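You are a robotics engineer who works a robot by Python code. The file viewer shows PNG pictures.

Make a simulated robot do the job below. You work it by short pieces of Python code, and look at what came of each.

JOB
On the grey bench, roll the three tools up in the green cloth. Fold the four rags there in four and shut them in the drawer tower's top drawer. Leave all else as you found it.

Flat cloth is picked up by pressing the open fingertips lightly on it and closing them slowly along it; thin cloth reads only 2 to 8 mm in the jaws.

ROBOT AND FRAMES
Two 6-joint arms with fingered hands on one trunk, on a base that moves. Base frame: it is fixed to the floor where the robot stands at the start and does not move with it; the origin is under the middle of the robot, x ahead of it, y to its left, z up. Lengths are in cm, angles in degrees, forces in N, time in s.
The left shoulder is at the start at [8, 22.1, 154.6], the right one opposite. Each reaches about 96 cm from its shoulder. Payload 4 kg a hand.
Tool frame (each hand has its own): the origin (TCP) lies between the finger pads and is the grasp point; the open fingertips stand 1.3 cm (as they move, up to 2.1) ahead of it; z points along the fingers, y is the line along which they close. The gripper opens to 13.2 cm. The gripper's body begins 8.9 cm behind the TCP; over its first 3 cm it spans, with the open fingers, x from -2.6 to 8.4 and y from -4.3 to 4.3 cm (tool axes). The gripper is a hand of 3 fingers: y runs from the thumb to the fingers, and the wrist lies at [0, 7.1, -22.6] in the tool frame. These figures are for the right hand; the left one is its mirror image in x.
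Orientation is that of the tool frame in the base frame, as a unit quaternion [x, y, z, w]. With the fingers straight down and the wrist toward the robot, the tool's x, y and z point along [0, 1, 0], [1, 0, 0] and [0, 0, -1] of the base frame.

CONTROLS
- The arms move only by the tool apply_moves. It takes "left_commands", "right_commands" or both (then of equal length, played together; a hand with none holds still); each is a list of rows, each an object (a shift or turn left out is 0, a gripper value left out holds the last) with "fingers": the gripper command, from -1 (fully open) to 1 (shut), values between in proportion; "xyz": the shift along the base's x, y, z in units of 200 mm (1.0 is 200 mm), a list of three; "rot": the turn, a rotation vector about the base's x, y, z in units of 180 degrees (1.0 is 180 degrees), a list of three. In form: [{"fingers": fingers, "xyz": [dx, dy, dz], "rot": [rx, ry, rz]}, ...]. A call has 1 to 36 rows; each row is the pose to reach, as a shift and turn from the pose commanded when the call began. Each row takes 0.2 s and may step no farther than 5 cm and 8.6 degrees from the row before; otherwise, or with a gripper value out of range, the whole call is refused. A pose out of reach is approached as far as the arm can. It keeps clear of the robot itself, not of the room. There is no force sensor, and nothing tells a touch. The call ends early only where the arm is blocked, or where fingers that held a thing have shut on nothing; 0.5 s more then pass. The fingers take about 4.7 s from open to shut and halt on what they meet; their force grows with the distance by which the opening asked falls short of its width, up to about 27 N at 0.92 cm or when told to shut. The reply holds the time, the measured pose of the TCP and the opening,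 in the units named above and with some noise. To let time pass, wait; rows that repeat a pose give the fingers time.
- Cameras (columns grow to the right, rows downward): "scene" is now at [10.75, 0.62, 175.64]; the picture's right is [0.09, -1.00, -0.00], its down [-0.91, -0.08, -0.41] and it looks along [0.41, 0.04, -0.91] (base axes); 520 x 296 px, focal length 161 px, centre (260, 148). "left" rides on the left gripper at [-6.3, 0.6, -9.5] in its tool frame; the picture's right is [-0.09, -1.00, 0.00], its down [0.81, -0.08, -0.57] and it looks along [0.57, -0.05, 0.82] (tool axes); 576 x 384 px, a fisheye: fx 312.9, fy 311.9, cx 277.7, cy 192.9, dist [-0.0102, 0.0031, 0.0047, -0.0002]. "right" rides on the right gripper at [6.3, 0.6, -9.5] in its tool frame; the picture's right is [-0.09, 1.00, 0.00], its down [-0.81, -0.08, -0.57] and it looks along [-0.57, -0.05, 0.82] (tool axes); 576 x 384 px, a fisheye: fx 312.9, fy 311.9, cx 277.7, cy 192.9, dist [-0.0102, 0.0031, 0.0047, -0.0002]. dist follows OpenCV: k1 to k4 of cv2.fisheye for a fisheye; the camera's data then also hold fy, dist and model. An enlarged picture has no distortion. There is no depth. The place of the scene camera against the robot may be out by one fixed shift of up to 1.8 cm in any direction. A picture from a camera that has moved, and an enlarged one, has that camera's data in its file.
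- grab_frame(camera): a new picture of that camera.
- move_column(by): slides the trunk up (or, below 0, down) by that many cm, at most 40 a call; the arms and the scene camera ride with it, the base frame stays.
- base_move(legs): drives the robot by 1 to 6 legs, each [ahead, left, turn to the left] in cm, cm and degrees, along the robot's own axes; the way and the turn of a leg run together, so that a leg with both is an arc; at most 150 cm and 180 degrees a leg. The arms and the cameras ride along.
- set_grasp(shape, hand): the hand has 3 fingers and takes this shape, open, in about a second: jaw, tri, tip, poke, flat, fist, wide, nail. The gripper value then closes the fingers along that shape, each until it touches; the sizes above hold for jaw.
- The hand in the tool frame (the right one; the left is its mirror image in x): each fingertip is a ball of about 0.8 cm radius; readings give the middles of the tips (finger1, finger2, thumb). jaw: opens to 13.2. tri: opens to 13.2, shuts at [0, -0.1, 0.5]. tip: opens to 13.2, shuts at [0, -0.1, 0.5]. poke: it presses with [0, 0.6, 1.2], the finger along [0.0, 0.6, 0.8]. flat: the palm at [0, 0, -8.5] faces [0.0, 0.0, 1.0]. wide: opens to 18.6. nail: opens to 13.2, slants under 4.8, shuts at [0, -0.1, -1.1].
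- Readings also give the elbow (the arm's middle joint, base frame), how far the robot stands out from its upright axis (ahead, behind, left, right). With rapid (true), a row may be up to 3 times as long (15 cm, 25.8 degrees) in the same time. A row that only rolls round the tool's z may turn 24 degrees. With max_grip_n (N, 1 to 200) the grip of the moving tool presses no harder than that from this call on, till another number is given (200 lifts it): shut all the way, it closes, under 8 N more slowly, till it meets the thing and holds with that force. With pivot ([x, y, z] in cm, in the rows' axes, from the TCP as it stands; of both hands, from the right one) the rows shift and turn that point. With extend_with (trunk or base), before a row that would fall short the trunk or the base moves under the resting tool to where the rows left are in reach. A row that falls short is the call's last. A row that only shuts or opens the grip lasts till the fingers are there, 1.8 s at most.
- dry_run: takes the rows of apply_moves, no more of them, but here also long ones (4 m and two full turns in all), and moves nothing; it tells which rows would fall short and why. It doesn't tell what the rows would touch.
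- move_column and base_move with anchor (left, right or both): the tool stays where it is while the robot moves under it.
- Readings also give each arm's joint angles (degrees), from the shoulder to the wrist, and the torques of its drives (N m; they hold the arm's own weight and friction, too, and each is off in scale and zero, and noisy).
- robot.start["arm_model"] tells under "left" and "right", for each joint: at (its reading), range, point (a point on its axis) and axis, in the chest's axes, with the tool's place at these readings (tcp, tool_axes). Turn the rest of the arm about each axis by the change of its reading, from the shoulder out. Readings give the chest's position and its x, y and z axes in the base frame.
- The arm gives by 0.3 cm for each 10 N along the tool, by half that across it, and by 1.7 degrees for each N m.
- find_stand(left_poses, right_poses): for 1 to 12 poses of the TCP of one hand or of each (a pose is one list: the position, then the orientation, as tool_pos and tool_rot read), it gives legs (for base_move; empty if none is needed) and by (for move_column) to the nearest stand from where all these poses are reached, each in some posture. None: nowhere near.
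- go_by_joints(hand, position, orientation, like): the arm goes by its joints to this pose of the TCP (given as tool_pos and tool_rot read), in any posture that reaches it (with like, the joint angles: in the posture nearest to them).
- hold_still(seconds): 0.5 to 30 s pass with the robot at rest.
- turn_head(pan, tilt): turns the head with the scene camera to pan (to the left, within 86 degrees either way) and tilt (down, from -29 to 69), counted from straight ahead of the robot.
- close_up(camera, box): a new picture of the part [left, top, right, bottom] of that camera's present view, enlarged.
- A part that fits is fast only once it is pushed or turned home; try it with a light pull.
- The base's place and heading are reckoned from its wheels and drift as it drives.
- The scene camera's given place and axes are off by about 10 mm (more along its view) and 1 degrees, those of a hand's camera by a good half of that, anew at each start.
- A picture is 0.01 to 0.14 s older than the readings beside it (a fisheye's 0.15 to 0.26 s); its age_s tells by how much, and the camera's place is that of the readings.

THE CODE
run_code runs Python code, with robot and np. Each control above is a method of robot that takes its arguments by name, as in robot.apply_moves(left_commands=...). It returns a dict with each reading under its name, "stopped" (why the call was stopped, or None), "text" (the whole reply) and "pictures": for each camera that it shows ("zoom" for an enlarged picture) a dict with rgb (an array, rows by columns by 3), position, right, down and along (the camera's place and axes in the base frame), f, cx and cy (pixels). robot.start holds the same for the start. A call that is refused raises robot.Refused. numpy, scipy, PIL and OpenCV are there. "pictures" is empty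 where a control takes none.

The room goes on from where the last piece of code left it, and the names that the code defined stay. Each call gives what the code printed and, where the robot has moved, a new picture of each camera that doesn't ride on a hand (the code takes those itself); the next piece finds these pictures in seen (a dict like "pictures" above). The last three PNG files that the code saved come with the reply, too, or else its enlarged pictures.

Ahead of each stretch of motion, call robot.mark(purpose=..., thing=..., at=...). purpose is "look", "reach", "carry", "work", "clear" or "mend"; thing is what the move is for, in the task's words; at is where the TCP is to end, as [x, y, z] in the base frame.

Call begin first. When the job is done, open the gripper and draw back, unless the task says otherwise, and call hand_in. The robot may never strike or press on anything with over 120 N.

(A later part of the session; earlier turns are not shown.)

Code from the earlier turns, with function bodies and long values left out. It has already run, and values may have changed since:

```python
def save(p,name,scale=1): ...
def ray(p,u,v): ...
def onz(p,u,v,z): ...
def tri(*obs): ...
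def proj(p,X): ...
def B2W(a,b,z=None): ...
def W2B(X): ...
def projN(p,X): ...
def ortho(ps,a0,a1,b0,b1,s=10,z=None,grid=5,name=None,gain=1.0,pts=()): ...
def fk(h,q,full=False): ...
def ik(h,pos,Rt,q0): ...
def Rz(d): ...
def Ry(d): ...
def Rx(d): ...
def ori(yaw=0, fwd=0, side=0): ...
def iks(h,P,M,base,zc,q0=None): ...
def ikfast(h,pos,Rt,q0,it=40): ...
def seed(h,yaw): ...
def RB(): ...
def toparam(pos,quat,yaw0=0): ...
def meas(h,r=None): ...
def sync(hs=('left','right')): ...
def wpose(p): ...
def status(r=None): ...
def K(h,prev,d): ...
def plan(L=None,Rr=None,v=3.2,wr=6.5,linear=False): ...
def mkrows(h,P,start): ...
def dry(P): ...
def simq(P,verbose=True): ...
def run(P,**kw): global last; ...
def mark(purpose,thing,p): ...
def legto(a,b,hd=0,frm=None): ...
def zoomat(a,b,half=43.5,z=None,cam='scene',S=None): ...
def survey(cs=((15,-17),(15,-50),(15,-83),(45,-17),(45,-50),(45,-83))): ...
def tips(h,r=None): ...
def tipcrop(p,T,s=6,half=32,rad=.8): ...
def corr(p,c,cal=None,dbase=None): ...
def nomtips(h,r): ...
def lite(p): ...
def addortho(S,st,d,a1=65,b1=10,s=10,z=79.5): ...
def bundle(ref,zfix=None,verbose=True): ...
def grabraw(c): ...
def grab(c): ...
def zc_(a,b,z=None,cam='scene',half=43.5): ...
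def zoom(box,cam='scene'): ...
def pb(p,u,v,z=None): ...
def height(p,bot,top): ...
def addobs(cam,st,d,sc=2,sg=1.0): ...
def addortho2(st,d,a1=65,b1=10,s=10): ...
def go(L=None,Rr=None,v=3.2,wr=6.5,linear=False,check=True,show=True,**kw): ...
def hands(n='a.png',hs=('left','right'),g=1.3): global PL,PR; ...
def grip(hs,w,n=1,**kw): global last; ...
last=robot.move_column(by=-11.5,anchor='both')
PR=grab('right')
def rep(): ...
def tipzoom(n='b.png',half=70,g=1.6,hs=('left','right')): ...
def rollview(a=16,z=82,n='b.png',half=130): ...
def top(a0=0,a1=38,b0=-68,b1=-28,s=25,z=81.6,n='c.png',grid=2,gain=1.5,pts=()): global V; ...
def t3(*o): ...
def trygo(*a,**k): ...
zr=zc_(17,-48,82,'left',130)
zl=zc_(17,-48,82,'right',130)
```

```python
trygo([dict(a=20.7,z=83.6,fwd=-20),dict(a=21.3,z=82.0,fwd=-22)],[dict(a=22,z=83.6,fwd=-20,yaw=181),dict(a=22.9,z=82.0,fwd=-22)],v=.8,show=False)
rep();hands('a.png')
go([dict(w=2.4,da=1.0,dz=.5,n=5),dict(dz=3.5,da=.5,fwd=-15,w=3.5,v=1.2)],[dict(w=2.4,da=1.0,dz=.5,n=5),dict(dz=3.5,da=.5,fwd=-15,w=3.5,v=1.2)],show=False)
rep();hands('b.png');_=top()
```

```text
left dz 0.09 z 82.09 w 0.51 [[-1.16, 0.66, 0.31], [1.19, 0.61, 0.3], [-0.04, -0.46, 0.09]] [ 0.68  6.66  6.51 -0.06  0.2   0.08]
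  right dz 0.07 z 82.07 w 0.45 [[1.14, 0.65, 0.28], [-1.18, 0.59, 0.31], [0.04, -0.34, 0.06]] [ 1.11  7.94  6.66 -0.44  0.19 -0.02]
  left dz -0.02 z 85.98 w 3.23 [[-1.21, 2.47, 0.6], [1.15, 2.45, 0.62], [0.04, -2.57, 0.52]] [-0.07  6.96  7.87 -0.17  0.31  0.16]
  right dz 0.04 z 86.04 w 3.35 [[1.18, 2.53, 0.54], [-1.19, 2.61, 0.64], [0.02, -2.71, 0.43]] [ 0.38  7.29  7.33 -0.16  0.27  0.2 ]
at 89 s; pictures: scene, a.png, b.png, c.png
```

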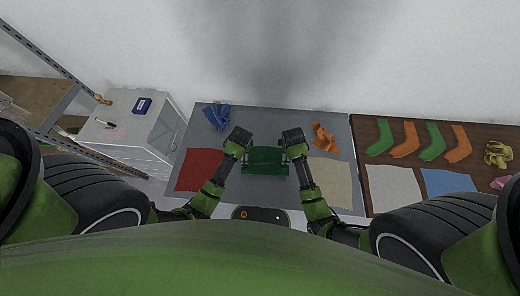

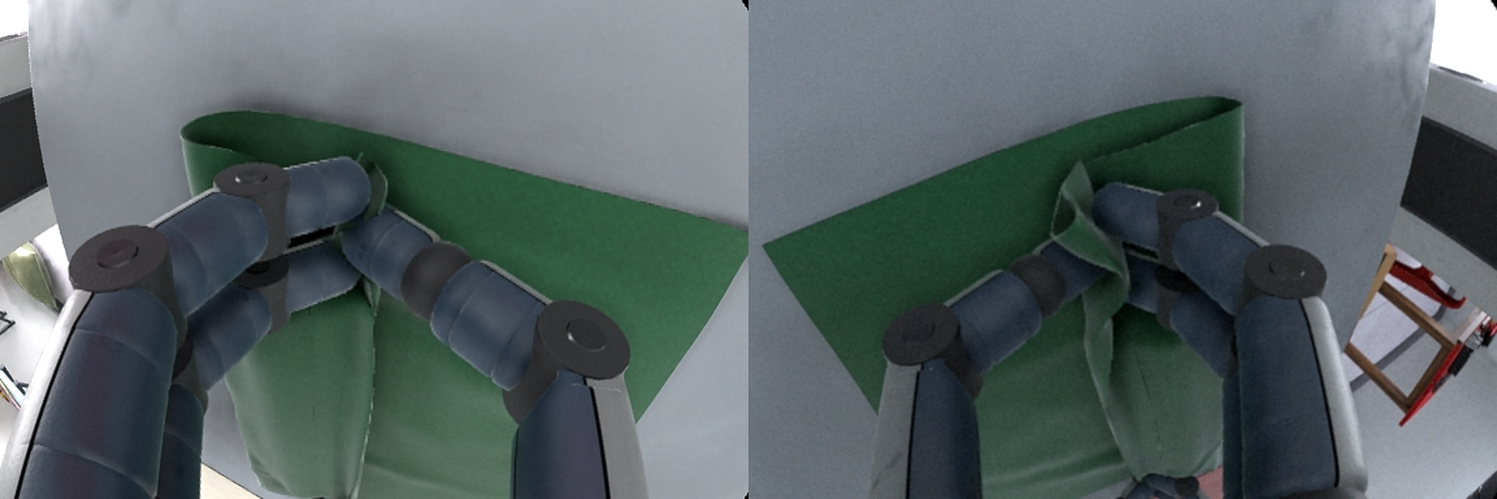

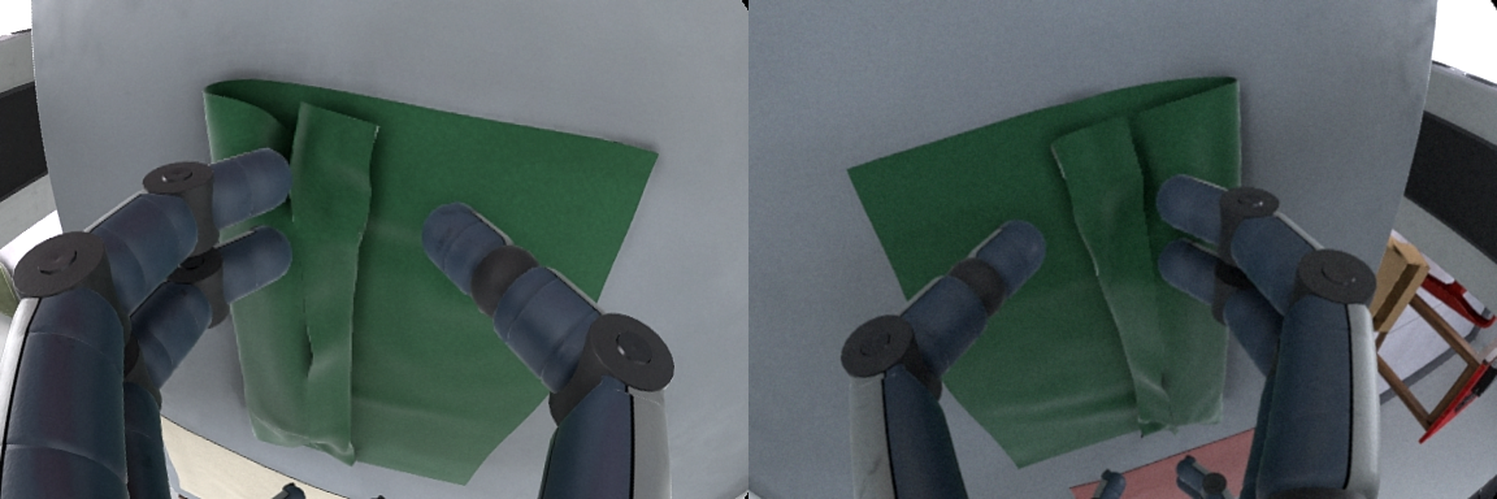

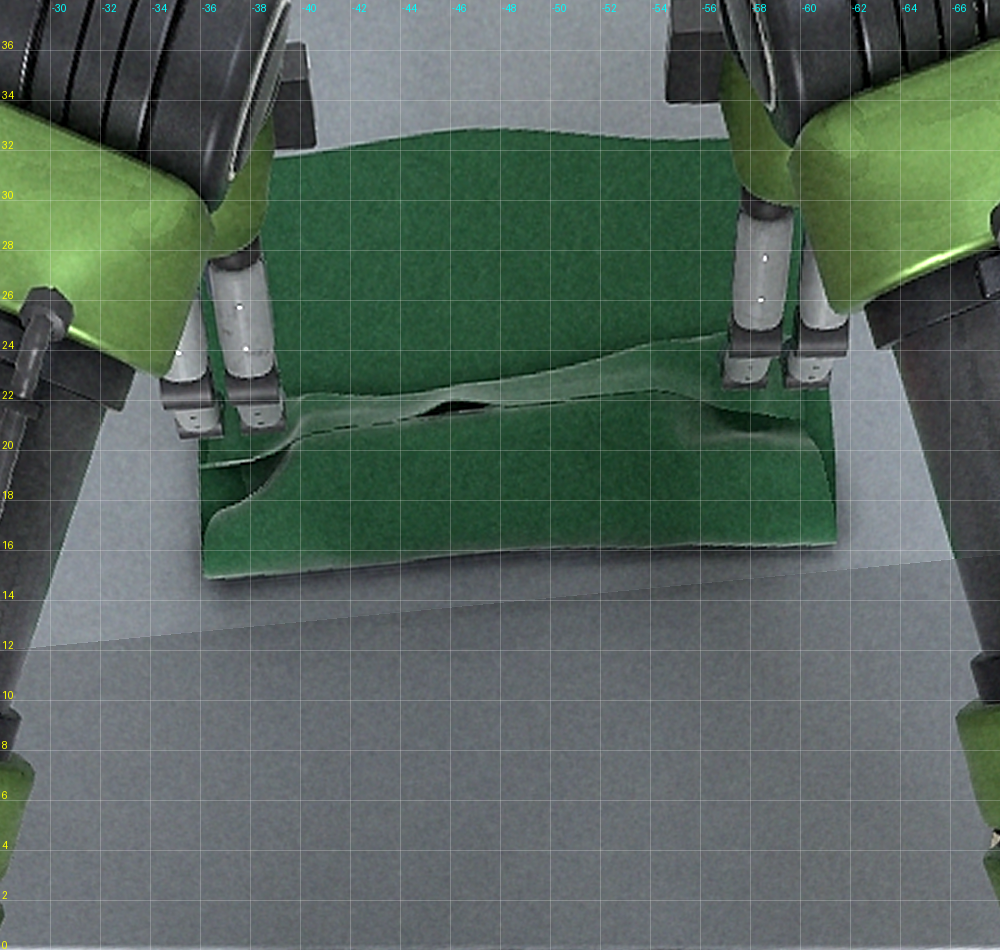

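```python
zr=zc_(19,-47,82,'left',75);zl=zc_(20,-50,82,'right',75);zs=zc_(20,-48,half=30)
save(np.hstack([zr['rgb'],zl['rgb']]).astype(float).__mul__(1.8).clip(0,255),'a.png',1.25)
save(zs['rgb'].astype(float).__mul__(2.2).clip(0,255),'b.png',2.5)
print(W2B(zr['position']),W2B(zl['position']),W2B(zs['position']))
```

```text
[ 24.13 -32.39  94.53] [ 26.57 -65.08  95.86] [ -7.41 -48.78 164.44]
at 89 s; pictures: a.png, b.png
```

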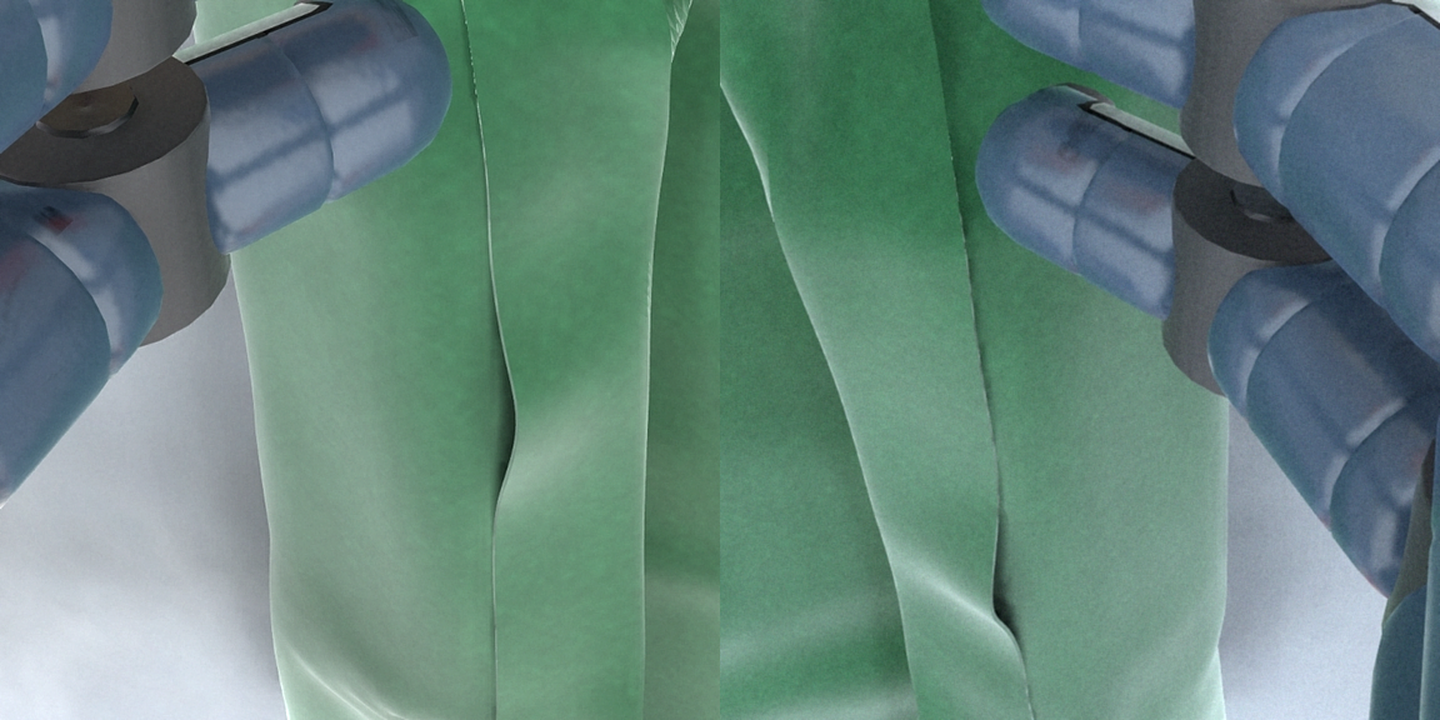

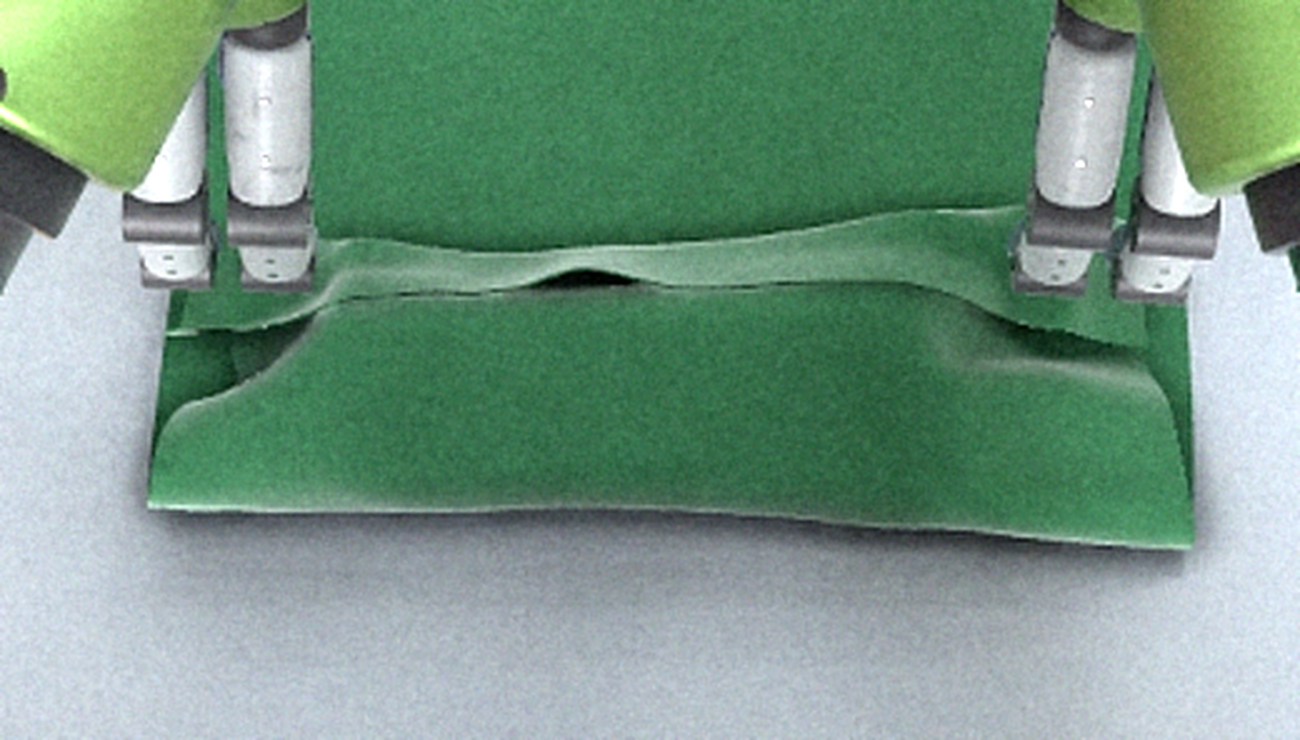

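```python
print('bump',t3((zs,592/2.5,270/2.5),(zr,514/1.25,420/1.25),(zl,283/1.25,618/1.25)))
def curvetri(p1,c1,p2,c2):
    # closest approach of the rays of points c1 (in p1) with the polyline c2 (in p2)
    c2=np.array(c2,float);t=np.linspace(0,len(c2)-1,200);dense=np.array([np.interp(t,np.arange(len(c2)),c2[:,j]) for j in (0,1)]).T
    out=[]
    for u,v in c1:
        best=min((tri((p1,u,v),(p2,*q)) for q in dense),key=lambda x:x[1][0]);out.append(np.r_[W2B(best[0]),best[1][0]])
    return np.array(out)
hemL=np.array([(465,0),(478,110),(490,240),(503,340),(514,420),(497,510),(495,620),(496,719)])/1.25
print('hem',curvetri(zs,np.array([(380,297),(480,292),(700,287),(800,284),(880,282)])/2.5,zr,hemL))
ridgeL=np.array([(672,50),(660,190),(650,300),(646,450),(645,600),(643,719)])/1.25
print('ridge',curvetri(zs,np.array([(380,240),(500,250),(650,245),(800,228)])/2.5,zr,ridgeL))
nearL=np.array([(230,260),(255,400),(270,520),(272,620),(287,719)])/1.25
print('near',curvetri(zs,np.array([(500,508),(650,508),(800,518)])/2.5,zr,nearL))
```

```text
bump (array([ 21.38, -46.18,  83.57]), [0.24, 0.15, 0.23])
hem [[ 20.26 -41.29  83.09   0.  ]
 [ 20.65 -43.71  83.03   0.  ]
 [ 21.25 -49.07  83.11   0.01]
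 [ 21.51 -51.5   83.24   0.01]
 [ 21.72 -53.44  83.27   0.02]]
ridge [[ 22.18 -40.99  81.85   0.  ]
 [ 22.36 -43.99  81.41   0.  ]
 [ 22.83 -47.74  81.48   0.  ]
 [ 23.5  -51.45  81.84   0.  ]]
near [[ 16.19 -45.26  82.46   0.9 ]
 [ 16.14 -48.32  81.21   0.  ]
 [ 16.32 -51.99  80.92   0.01]]
at 89 s; pictures: none, as the robot has not moved
```

```python
mark('reach','the green cloth with the tools',[18.9,-48,82.3])
Lk=[dict(a=20,b=-33.5,z=86,fwd=-5,yaw=-172,side=-12),dict(a=18.5,b=-31,z=85,fwd=0,yaw=-170,side=-22),dict(n=1)]
Rk=[dict(a=20.5,b=-52,z=87,fwd=0,yaw=184,w=6),dict(a=18.5,b=-48,z=85.3,fwd=10,yaw=185.5,w=7.6),dict(a=19.1,z=82.45,fwd=10,v=1.0)]
P=plan(Lk,Rk,v=2.5);simq(P)
go(Lk,Rk,v=2.5,show=False);rep();hands();print([W2B(t) for t in tips('right')])
```

```text
left rows 11 ik err 0.83 min [ -20.  -27.  113.  -11.  -78. -172.] max [   7.  -10.  122.   18.  -56. -155.] end [   7.  -27.  121.   18.  -56. -172.]
right rows 11 ik err 0.02 min [ -52.  -17.  108.  -40.  -78. -159.] max [ -23.   -7.  117.   -9.  -59. -124.] end [ -51.  -16.  108.  -40.  -59. -124.]
  left dz 0.05 z 85.05 w 3.23 [[-1.21, 2.47, 0.6], [1.15, 2.45, 0.62], [0.04, -2.57, 0.52]] [0.15 0.68 8.09 0.33 0.44 0.2 ]
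  right dz 0.02 z 82.47 w 7.7 [[1.16, 4.61, 0.59], [-1.23, 4.48, 0.63], [-0.03, -4.69, 0.52]] [ 1.05  3.62  7.34 -0.52  0.34  0.08]
[array([ 14.75, -49.58,  81.09]), array([ 14.67, -47.19,  81.06]), array([ 23.75, -47.55,  82.78])]
at 92 s; pictures: scene, a.png
```

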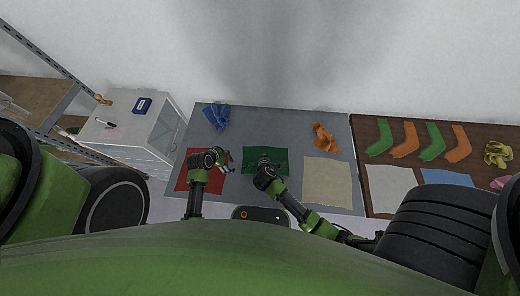

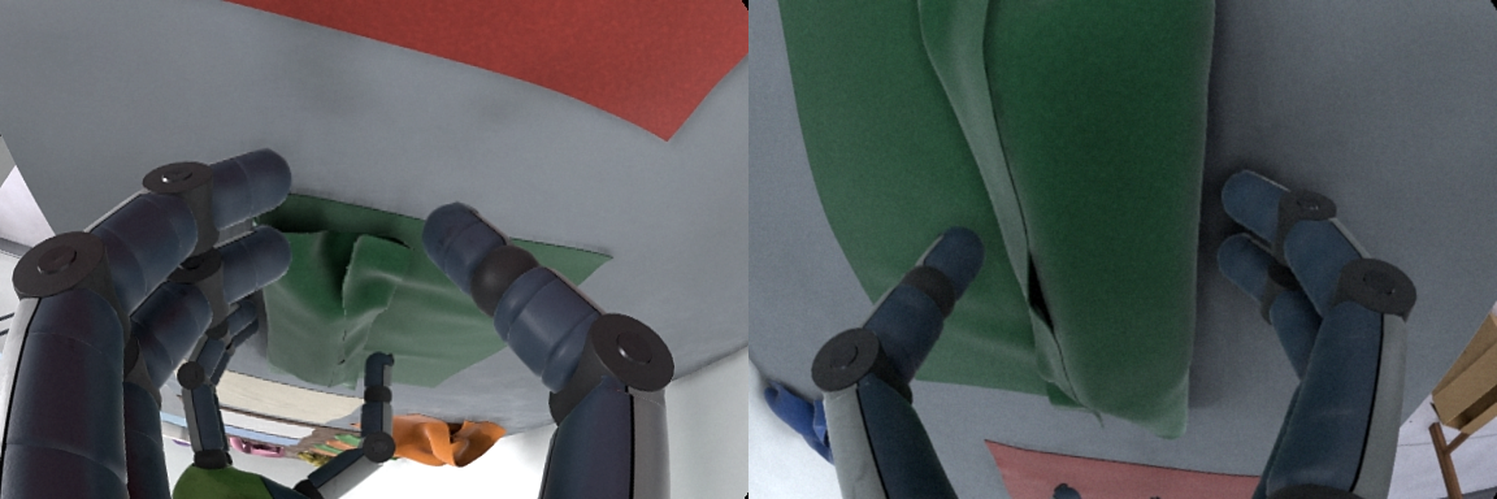

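```python
mark('work','the green cloth, roll it up',[22,-48,83])
go(None,[dict(a=18.9,z=82.3,w=6.0,n=3)],show=False,check=False,max_grip_n=12)
grip(('right',),0,max_grip_n=12);rep();print([W2B(t) for t in tips('right')])
def endview(a,n='b.png',half=75):
    zr=zc_(a,-44,82,'left',half);p=grab('right');u,v=proj(p,np.array(last['right_tool_pos']));zl=zoom([u-130,max(v-150,0),u+130,max(v-150,0)+260],'right')
    save(np.hstack([zr['rgb'],zl['rgb']]).astype(float).__mul__(1.6).clip(0,255),n,1.25)
endview(19)
```

```text
[('right', 2.18, [[1.09, 1.41, 0.3], [-1.22, 1.4, 0.41], [-0.03, -1.54, 0.14]])] None
  left dz 0.06 z 85.06 w 3.23 [[-1.21, 2.47, 0.6], [1.15, 2.45, 0.62], [0.04, -2.57, 0.52]] [0.27 0.3  7.92 0.34 0.5  0.19]
  right dz 0.13 z 82.43 w 2.18 [[1.09, 1.41, 0.3], [-1.22, 1.4, 0.41], [-0.03, -1.54, 0.14]] [ 0.12  2.95  6.66 -0.45  0.2   0.13]
[array([ 17.64, -49.2 ,  81.89]), array([ 17.46, -46.9 ,  81.77]), array([ 20.4 , -47.82,  82.56])]
at 96 s; pictures: scene, b.png
```

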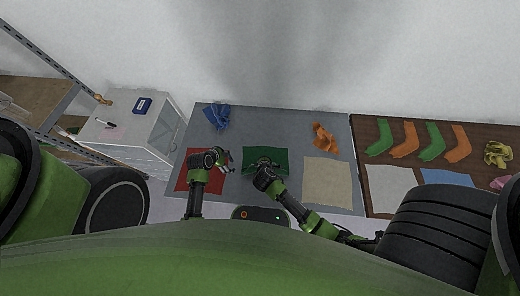

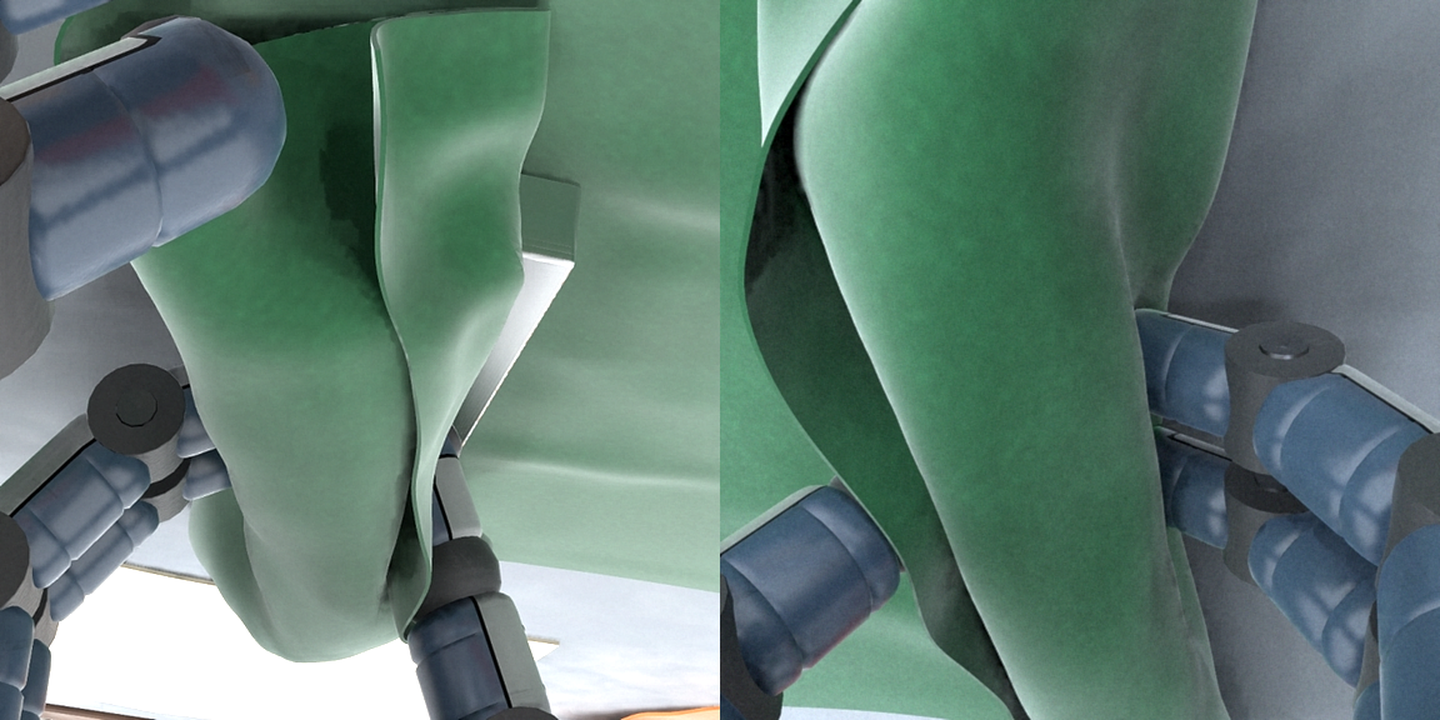

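```python
hands();_=top(a0=8,a1=36)
zr=zc_(20,-44,81,'left',60);zs=zc_(20,-48,half=30)
print([pb(zr,u/1.25,v/1.25,80.3) for u,v in [(525,175),(580,183)]])
save(zr['rgb'].astype(float).__mul__(1.6).clip(0,255),'b.png',1.5)
```

```text
[array([ 20.98, -40.11,  80.3 ]), array([ 21.61, -40.03,  80.3 ])]
at 96 s; pictures: a.png, c.png, b.png
```

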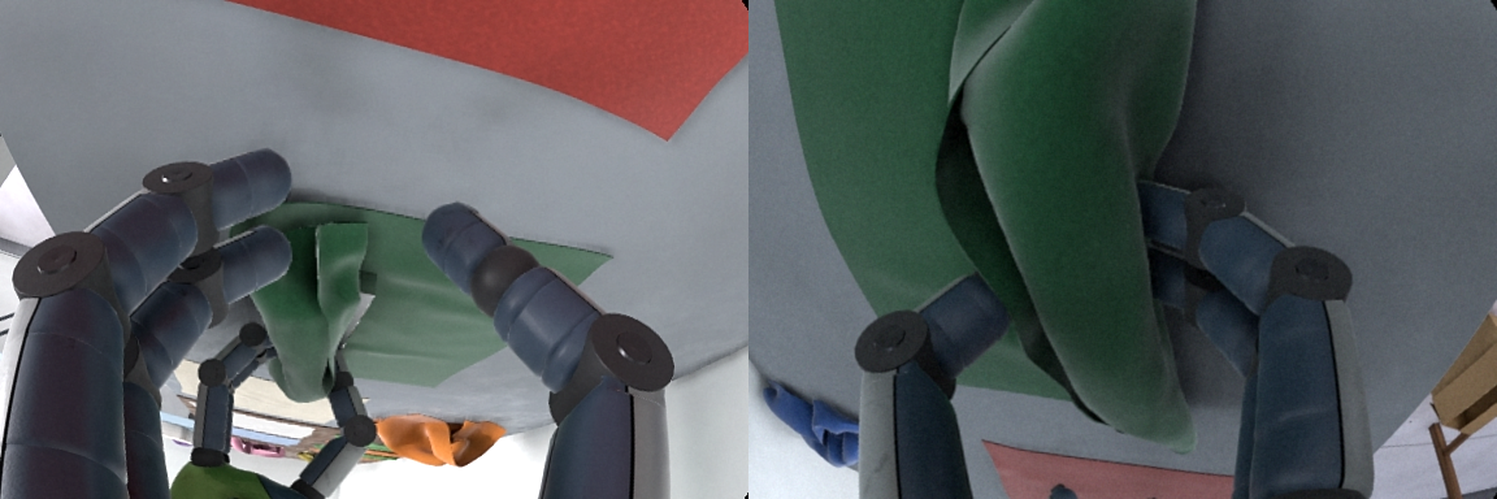

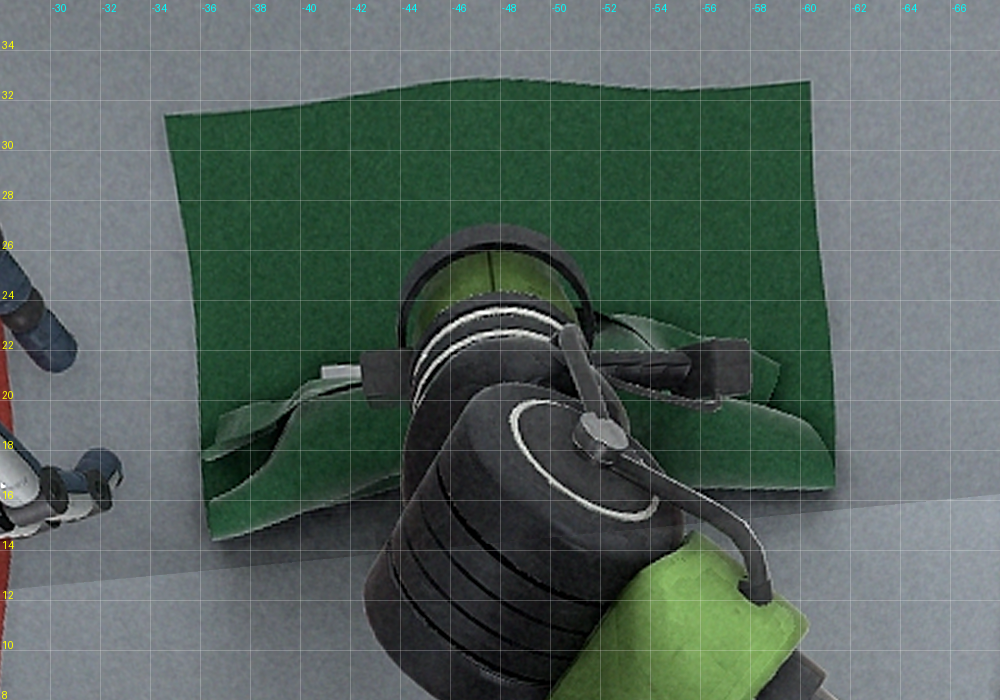

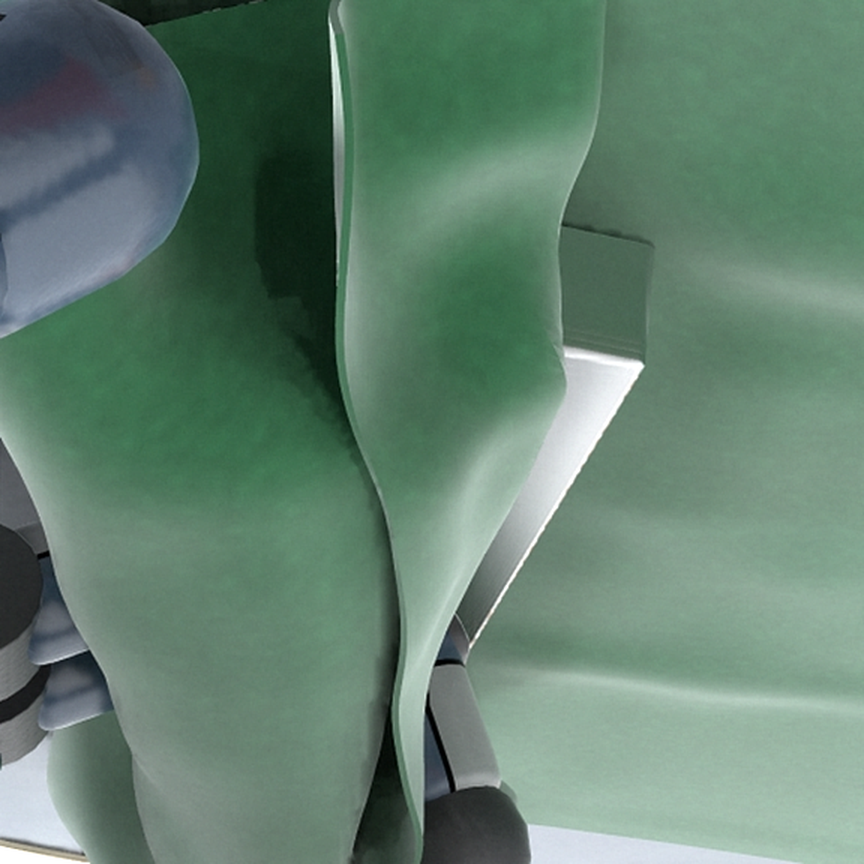

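```python
print('steel far top',[pb(zr,u/1.5,v/1.5,81.65) for u,v in [(642,363),(560,500),(470,650)]],'far bottom',pb(zr,653/1.5,243/1.5,80.3))
def onb(p,u,v,b):
    o,d=ray(p,u,v);o2=W2B(o);d2=W2B(o+d)-o2;return o2+d2*(b-o2[1])/d2[1]
zr2=zc_(19,-44,82,'left',75)
print('top silhouette at b=-55',[onb(zr2,u/1.25,v/1.25,-54.5) for u,v in [(250,630),(300,662),(370,650),(405,635)]])
print('thumb',[W2B(t) for t in tips('right')])
```

```text
steel far top [array([ 21.34, -40.56,  81.65]), array([ 21.42, -43.98,  81.65]), array([ 21.53, -49.01,  81.65])] far bottom [ 21.36 -40.62  80.3 ]
top silhouette at b=-55 [array([ 18.43, -54.5 ,  84.44]), array([ 19.6 , -54.5 ,  84.92]), array([ 21.04, -54.5 ,  84.46]), array([ 21.75, -54.5 ,  84.04])]
thumb [array([ 17.64, -49.2 ,  81.89]), array([ 17.46, -46.9 ,  81.77]), array([ 20.4 , -47.82,  82.56])]
at 96 s; pictures: 345_zoom.png
```

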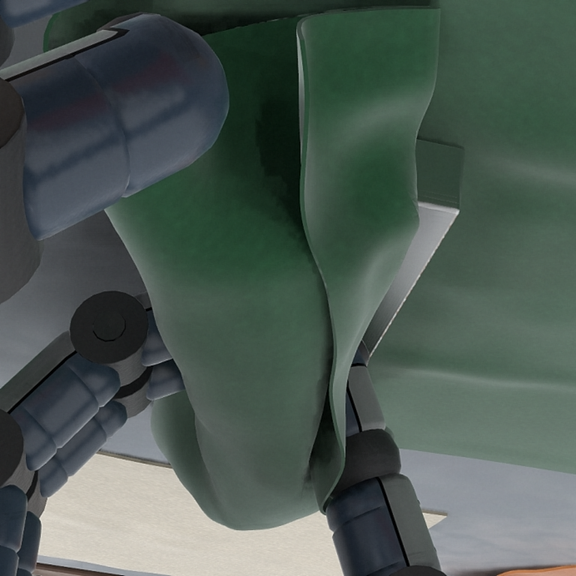

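```python
trygo(None,[dict(a=19.6,z=83.7,fwd=2,yaw=184),dict(a=22.0,z=83.9,fwd=-18,yaw=182),dict(a=23.5,z=82.55,fwd=-36,yaw=182)],v=.8,wr=4,show=False)
rep();print([W2B(t) for t in tips('right')]);endview(22);hands()
```

```text
left dz 0.03 z 85.03 w 3.23 [[-1.21, 2.47, 0.6], [1.15, 2.45, 0.62], [0.04, -2.57, 0.52]] [ 0.45 -0.13  8.14  0.38  0.48  0.17]
  right dz 0.18 z 82.73 w 0.72 [[1.28, 0.59, 0.28], [-1.29, 0.55, 0.33], [-0.04, -0.61, -0.04]] [ 1.32 12.44  5.94 -0.21  0.25  0.  ]
[array([ 22.9 , -49.25,  82.81]), array([ 22.84, -46.68,  82.83]), array([ 24.03, -47.89,  82.4 ])]
at 100 s; pictures: scene, b.png, a.png
```

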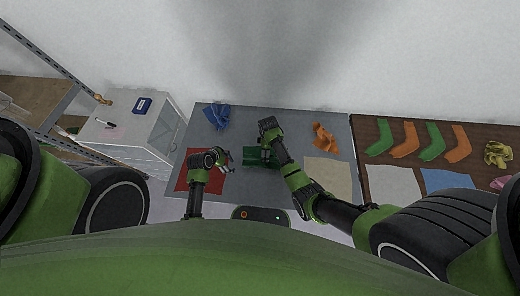

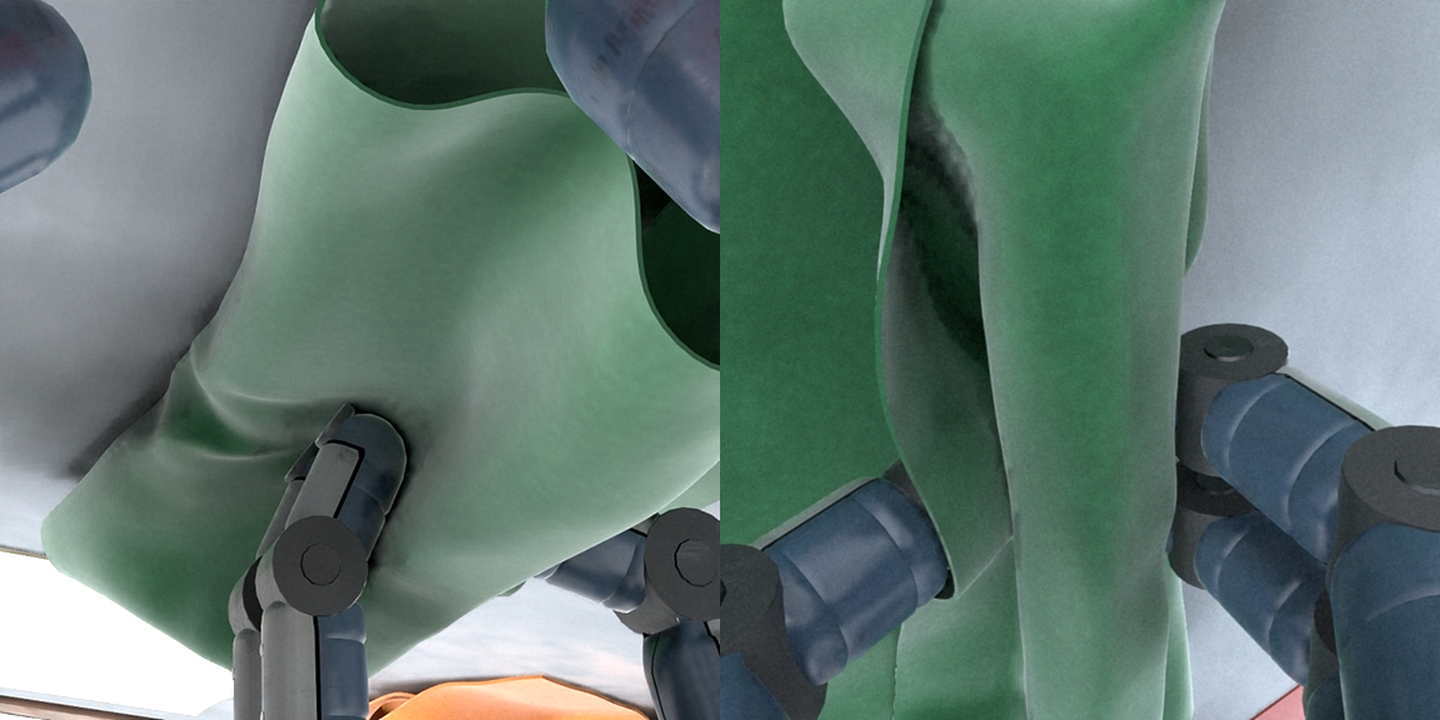

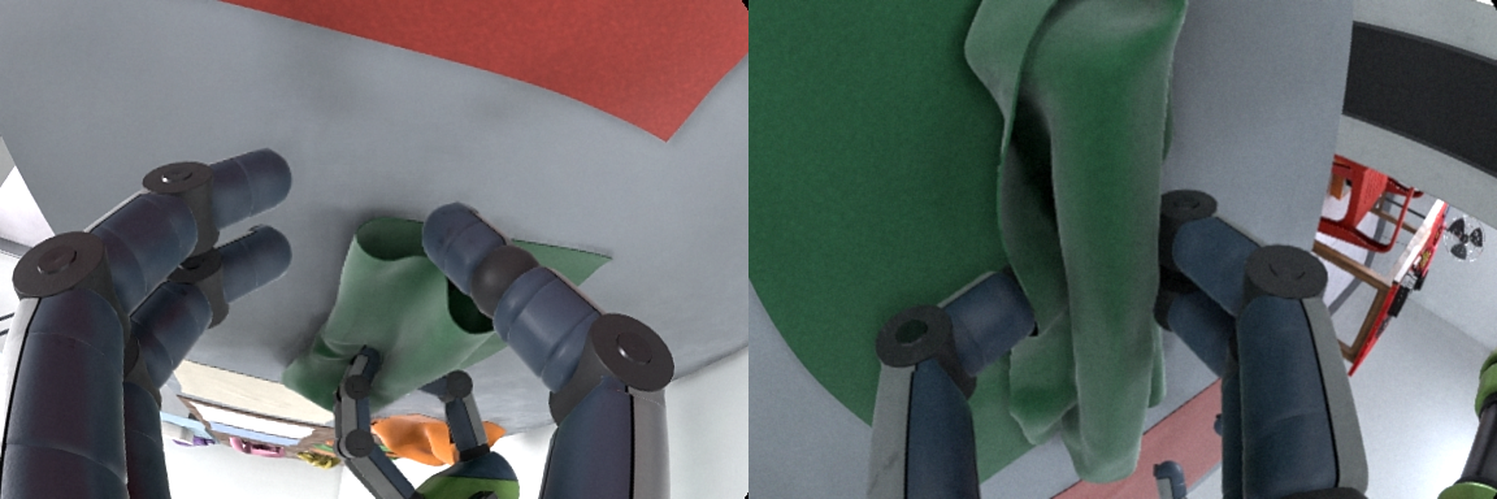

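```python
_=top(a0=10,a1=38)
zr=zc_(23,-40,82,'left',120);save(zr['rgb'].astype(float).__mul__(1.8).clip(0,255),'b.png',1.8)
zl=grab('right');zl=zoom([150,0,450,300],'right');save(zl['rgb'].astype(float).__mul__(1.8).clip(0,255),'a.png',1.5)
```

```text
at 100 s; pictures: c.png, b.png, a.png
```

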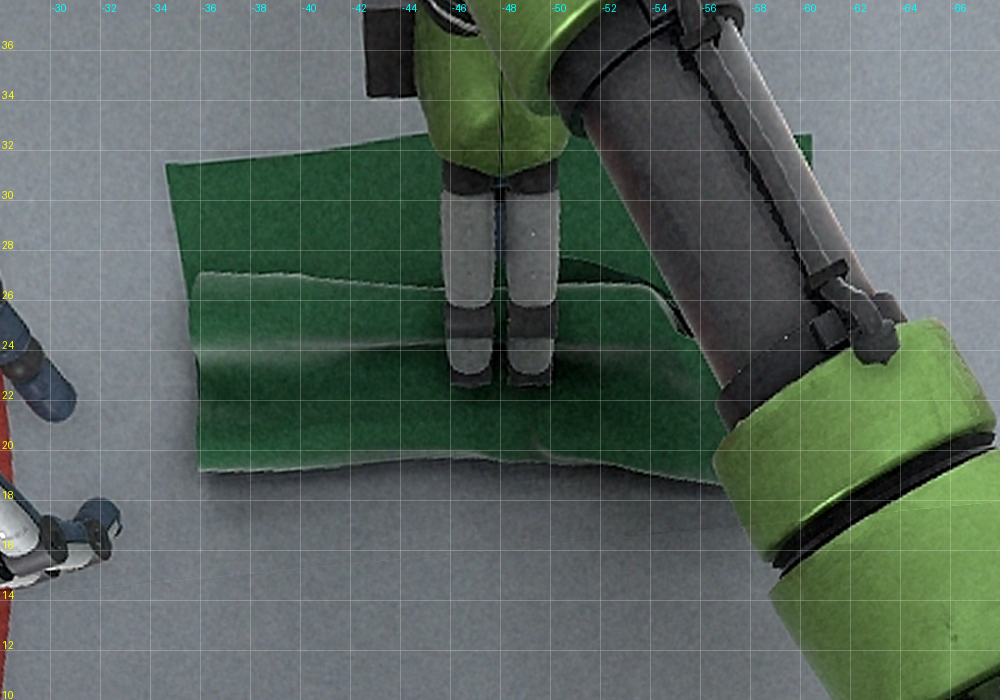

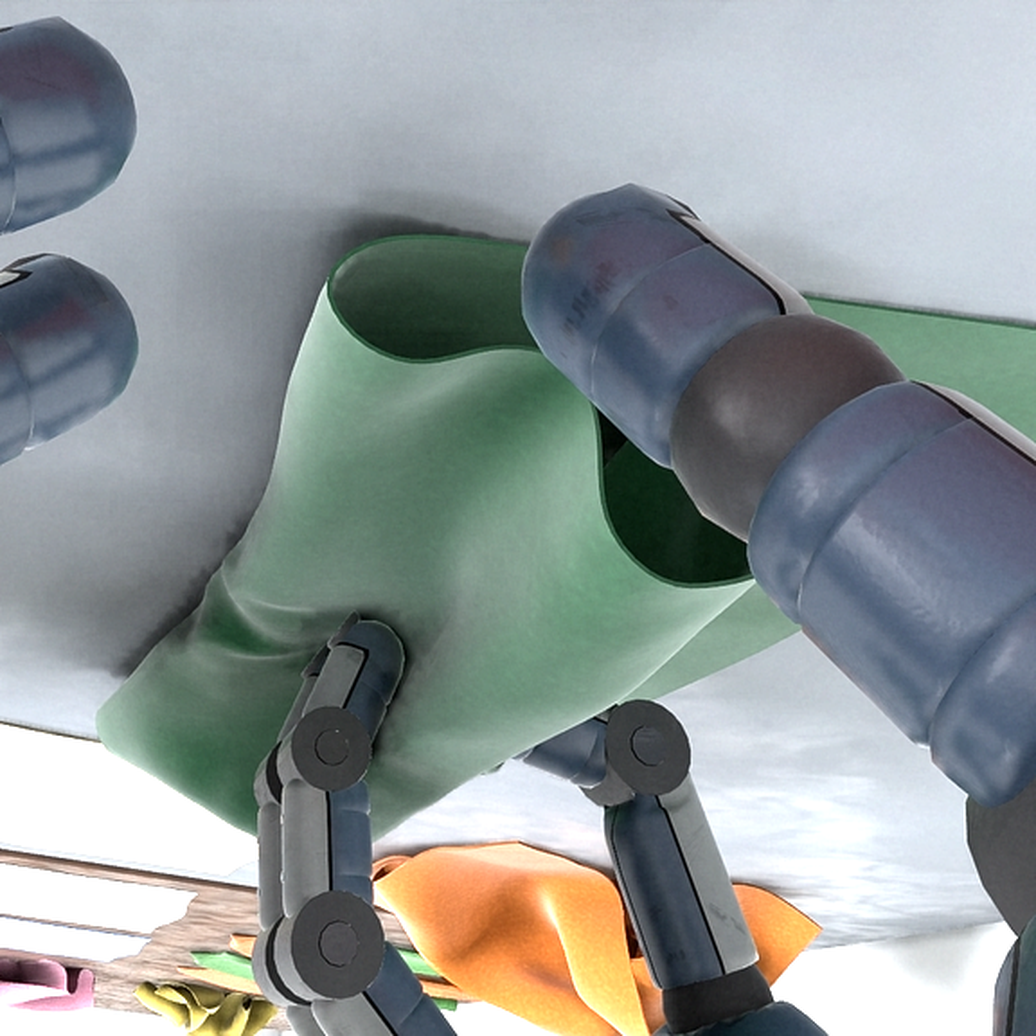

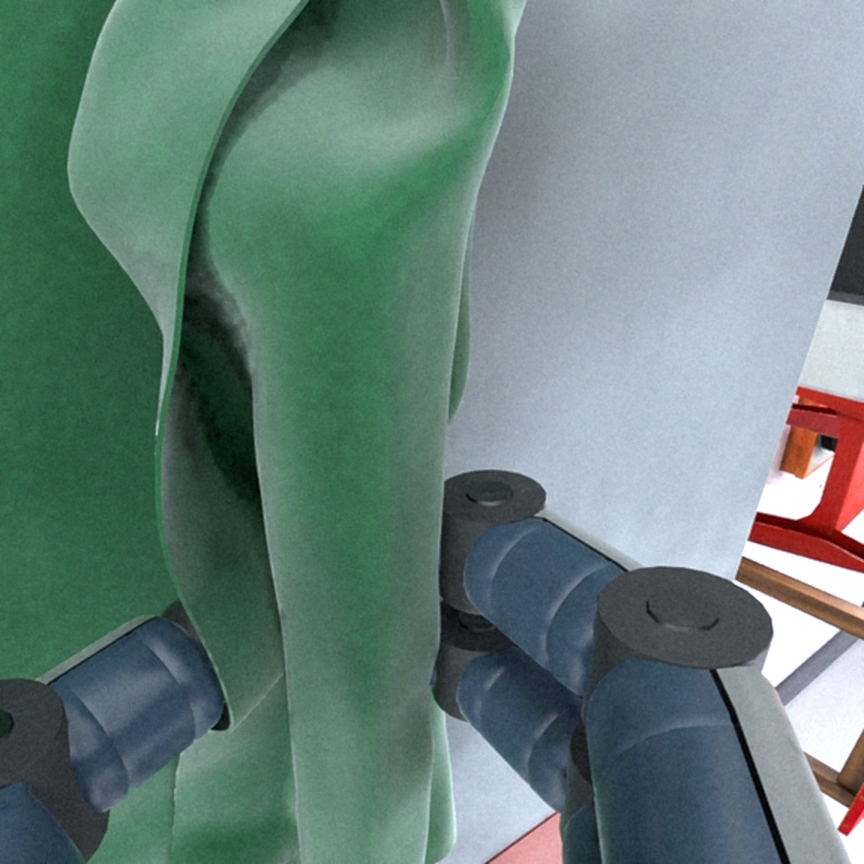

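```python
mark('mend','the green cloth, set the bars back together',[21,-48,83.2])
trygo(None,[dict(a=22.3,z=83.4,fwd=-15),dict(a=21.1,z=83.2,fwd=0)],v=.8,wr=5,show=False)
go(None,[dict(w=4.6,n=8)],show=False,check=False)
rep();endview(21);hands()
```

```text
left dz 0.04 z 85.04 w 3.23 [[-1.21, 2.47, 0.6], [1.15, 2.45, 0.62], [0.04, -2.57, 0.52]] [0.2  0.36 8.04 0.34 0.48 0.19]
  right dz 0.08 z 83.28 w 4.42 [[1.19, 3.13, 0.53], [-1.21, 3.09, 0.61], [-0.01, -3.18, 0.53]] [ 0.49  6.28  7.44 -0.37  0.31  0.11]
at 105 s; pictures: scene, b.png, a.png
```

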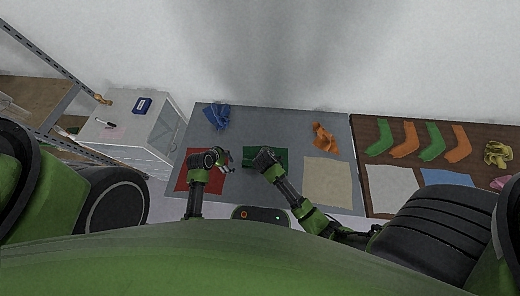

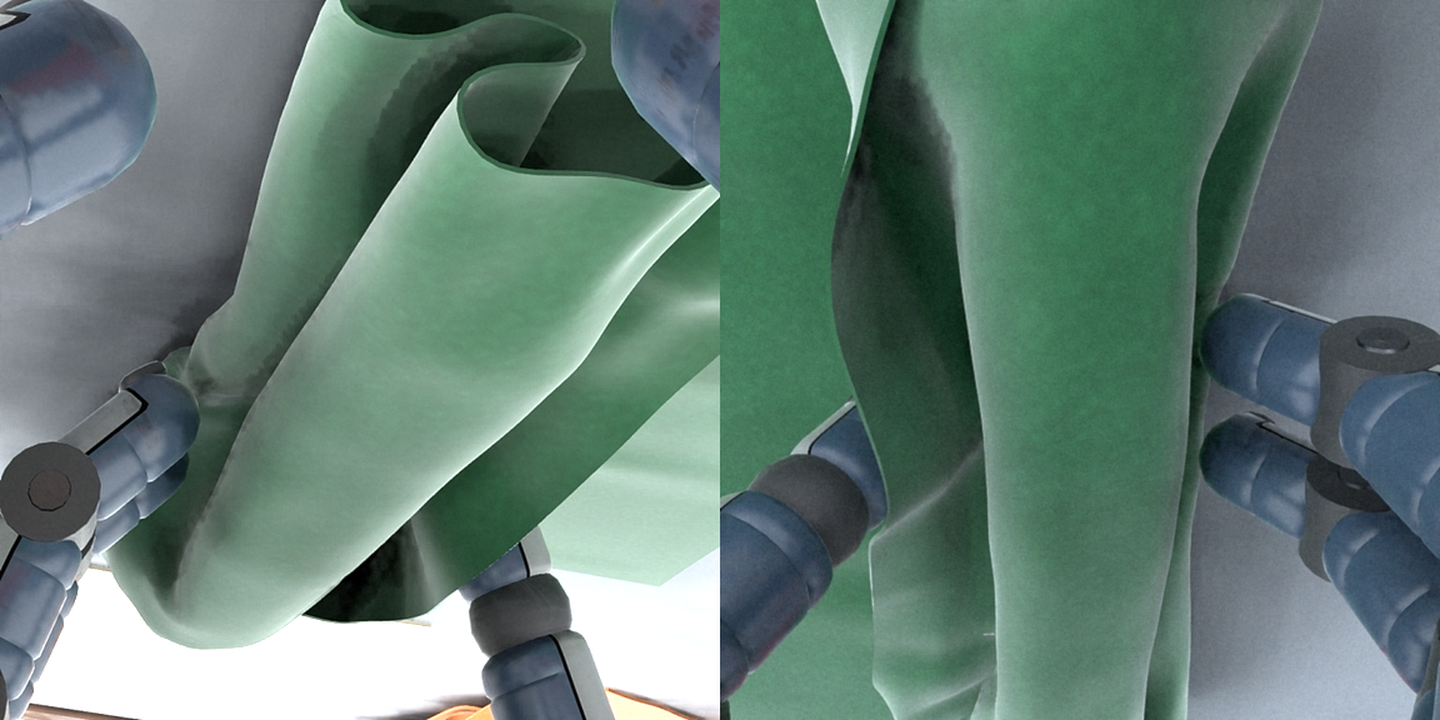

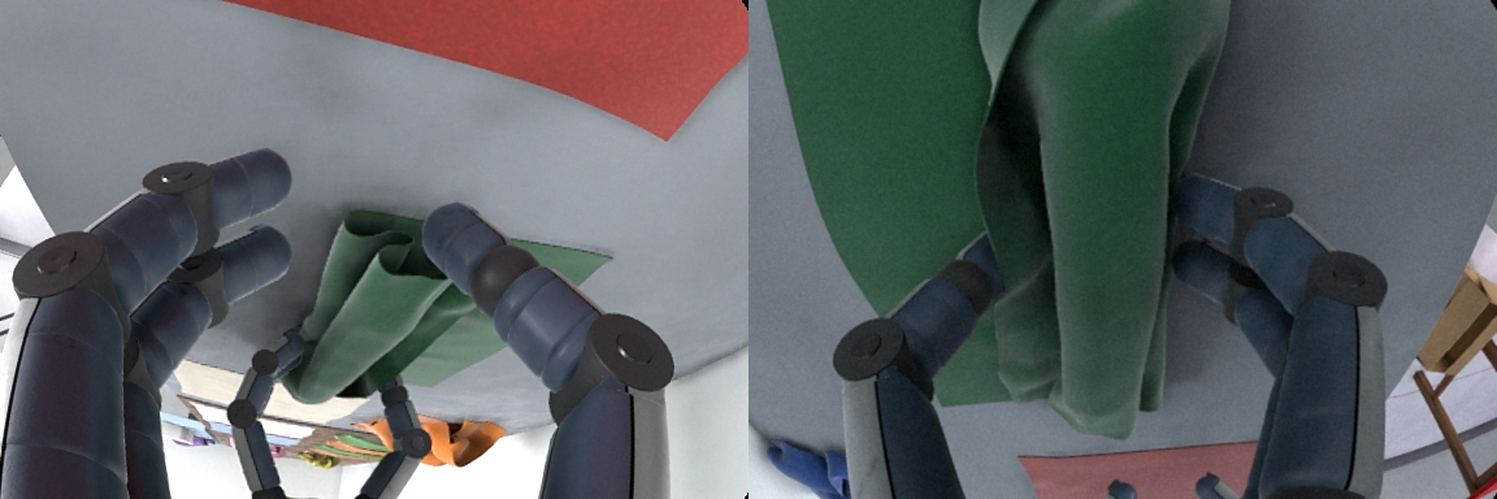

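```python
zr=zc_(21,-44,82,'left',75);p=grab('right');u,v=proj(p,np.array(last['right_tool_pos']));zl=zoom([u-130,max(v-150,0),u+130,max(v-150,0)+260],'right')
eR=(np.array([(893,0),(868,110),(845,180),(832,260),(840,340),(870,420),(886,490),(885,522),(871,540),(874,620),(873,680),(890,712)])-[720,0])/1.25
eL=np.array([(719,358),(640,440),(560,512),(480,580),(430,612),(380,621),(305,615)])/1.25
print(curvetri(zr,eL,zl,eR))
print('sling',[onb(zr,u/1.25,v/1.25,-54.5) for u,v in [(150,635),(205,648),(265,638)]])
print('sling mid',[pb(zl,(u-720)/1.25,v/1.25,84.3) for u,v in [(985,430),(1185,430),(960,240),(1195,240),(997,700),(1148,700)]])
```

```text
[[ 26.21 -41.8   82.02   0.  ]
 [ 25.65 -43.63  82.84   0.01]
 [ 25.05 -45.69  83.57   0.01]
 [ 24.23 -47.42  84.46   0.  ]
 [ 24.2  -50.65  84.36   0.  ]
 [ 23.65 -52.53  84.24   0.01]
 [ 22.58 -54.27  84.01   0.21]]
sling [array([ 19.18, -54.5 ,  84.81]), array([ 20.37, -54.5 ,  84.9 ]), array([ 21.61, -54.5 ,  84.51])]
sling mid [array([ 22.5 , -48.72,  84.3 ]), array([ 19.52, -48.54,  84.3 ]), array([ 22.42, -51.64,  84.3 ]), array([ 19.47, -51.46,  84.3 ]), array([ 23.14, -42.12,  84.3 ]), array([ 20.11, -41.91,  84.3 ])]
at 105 s; pictures: 382_zoom.png, 385_zoom.png
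```

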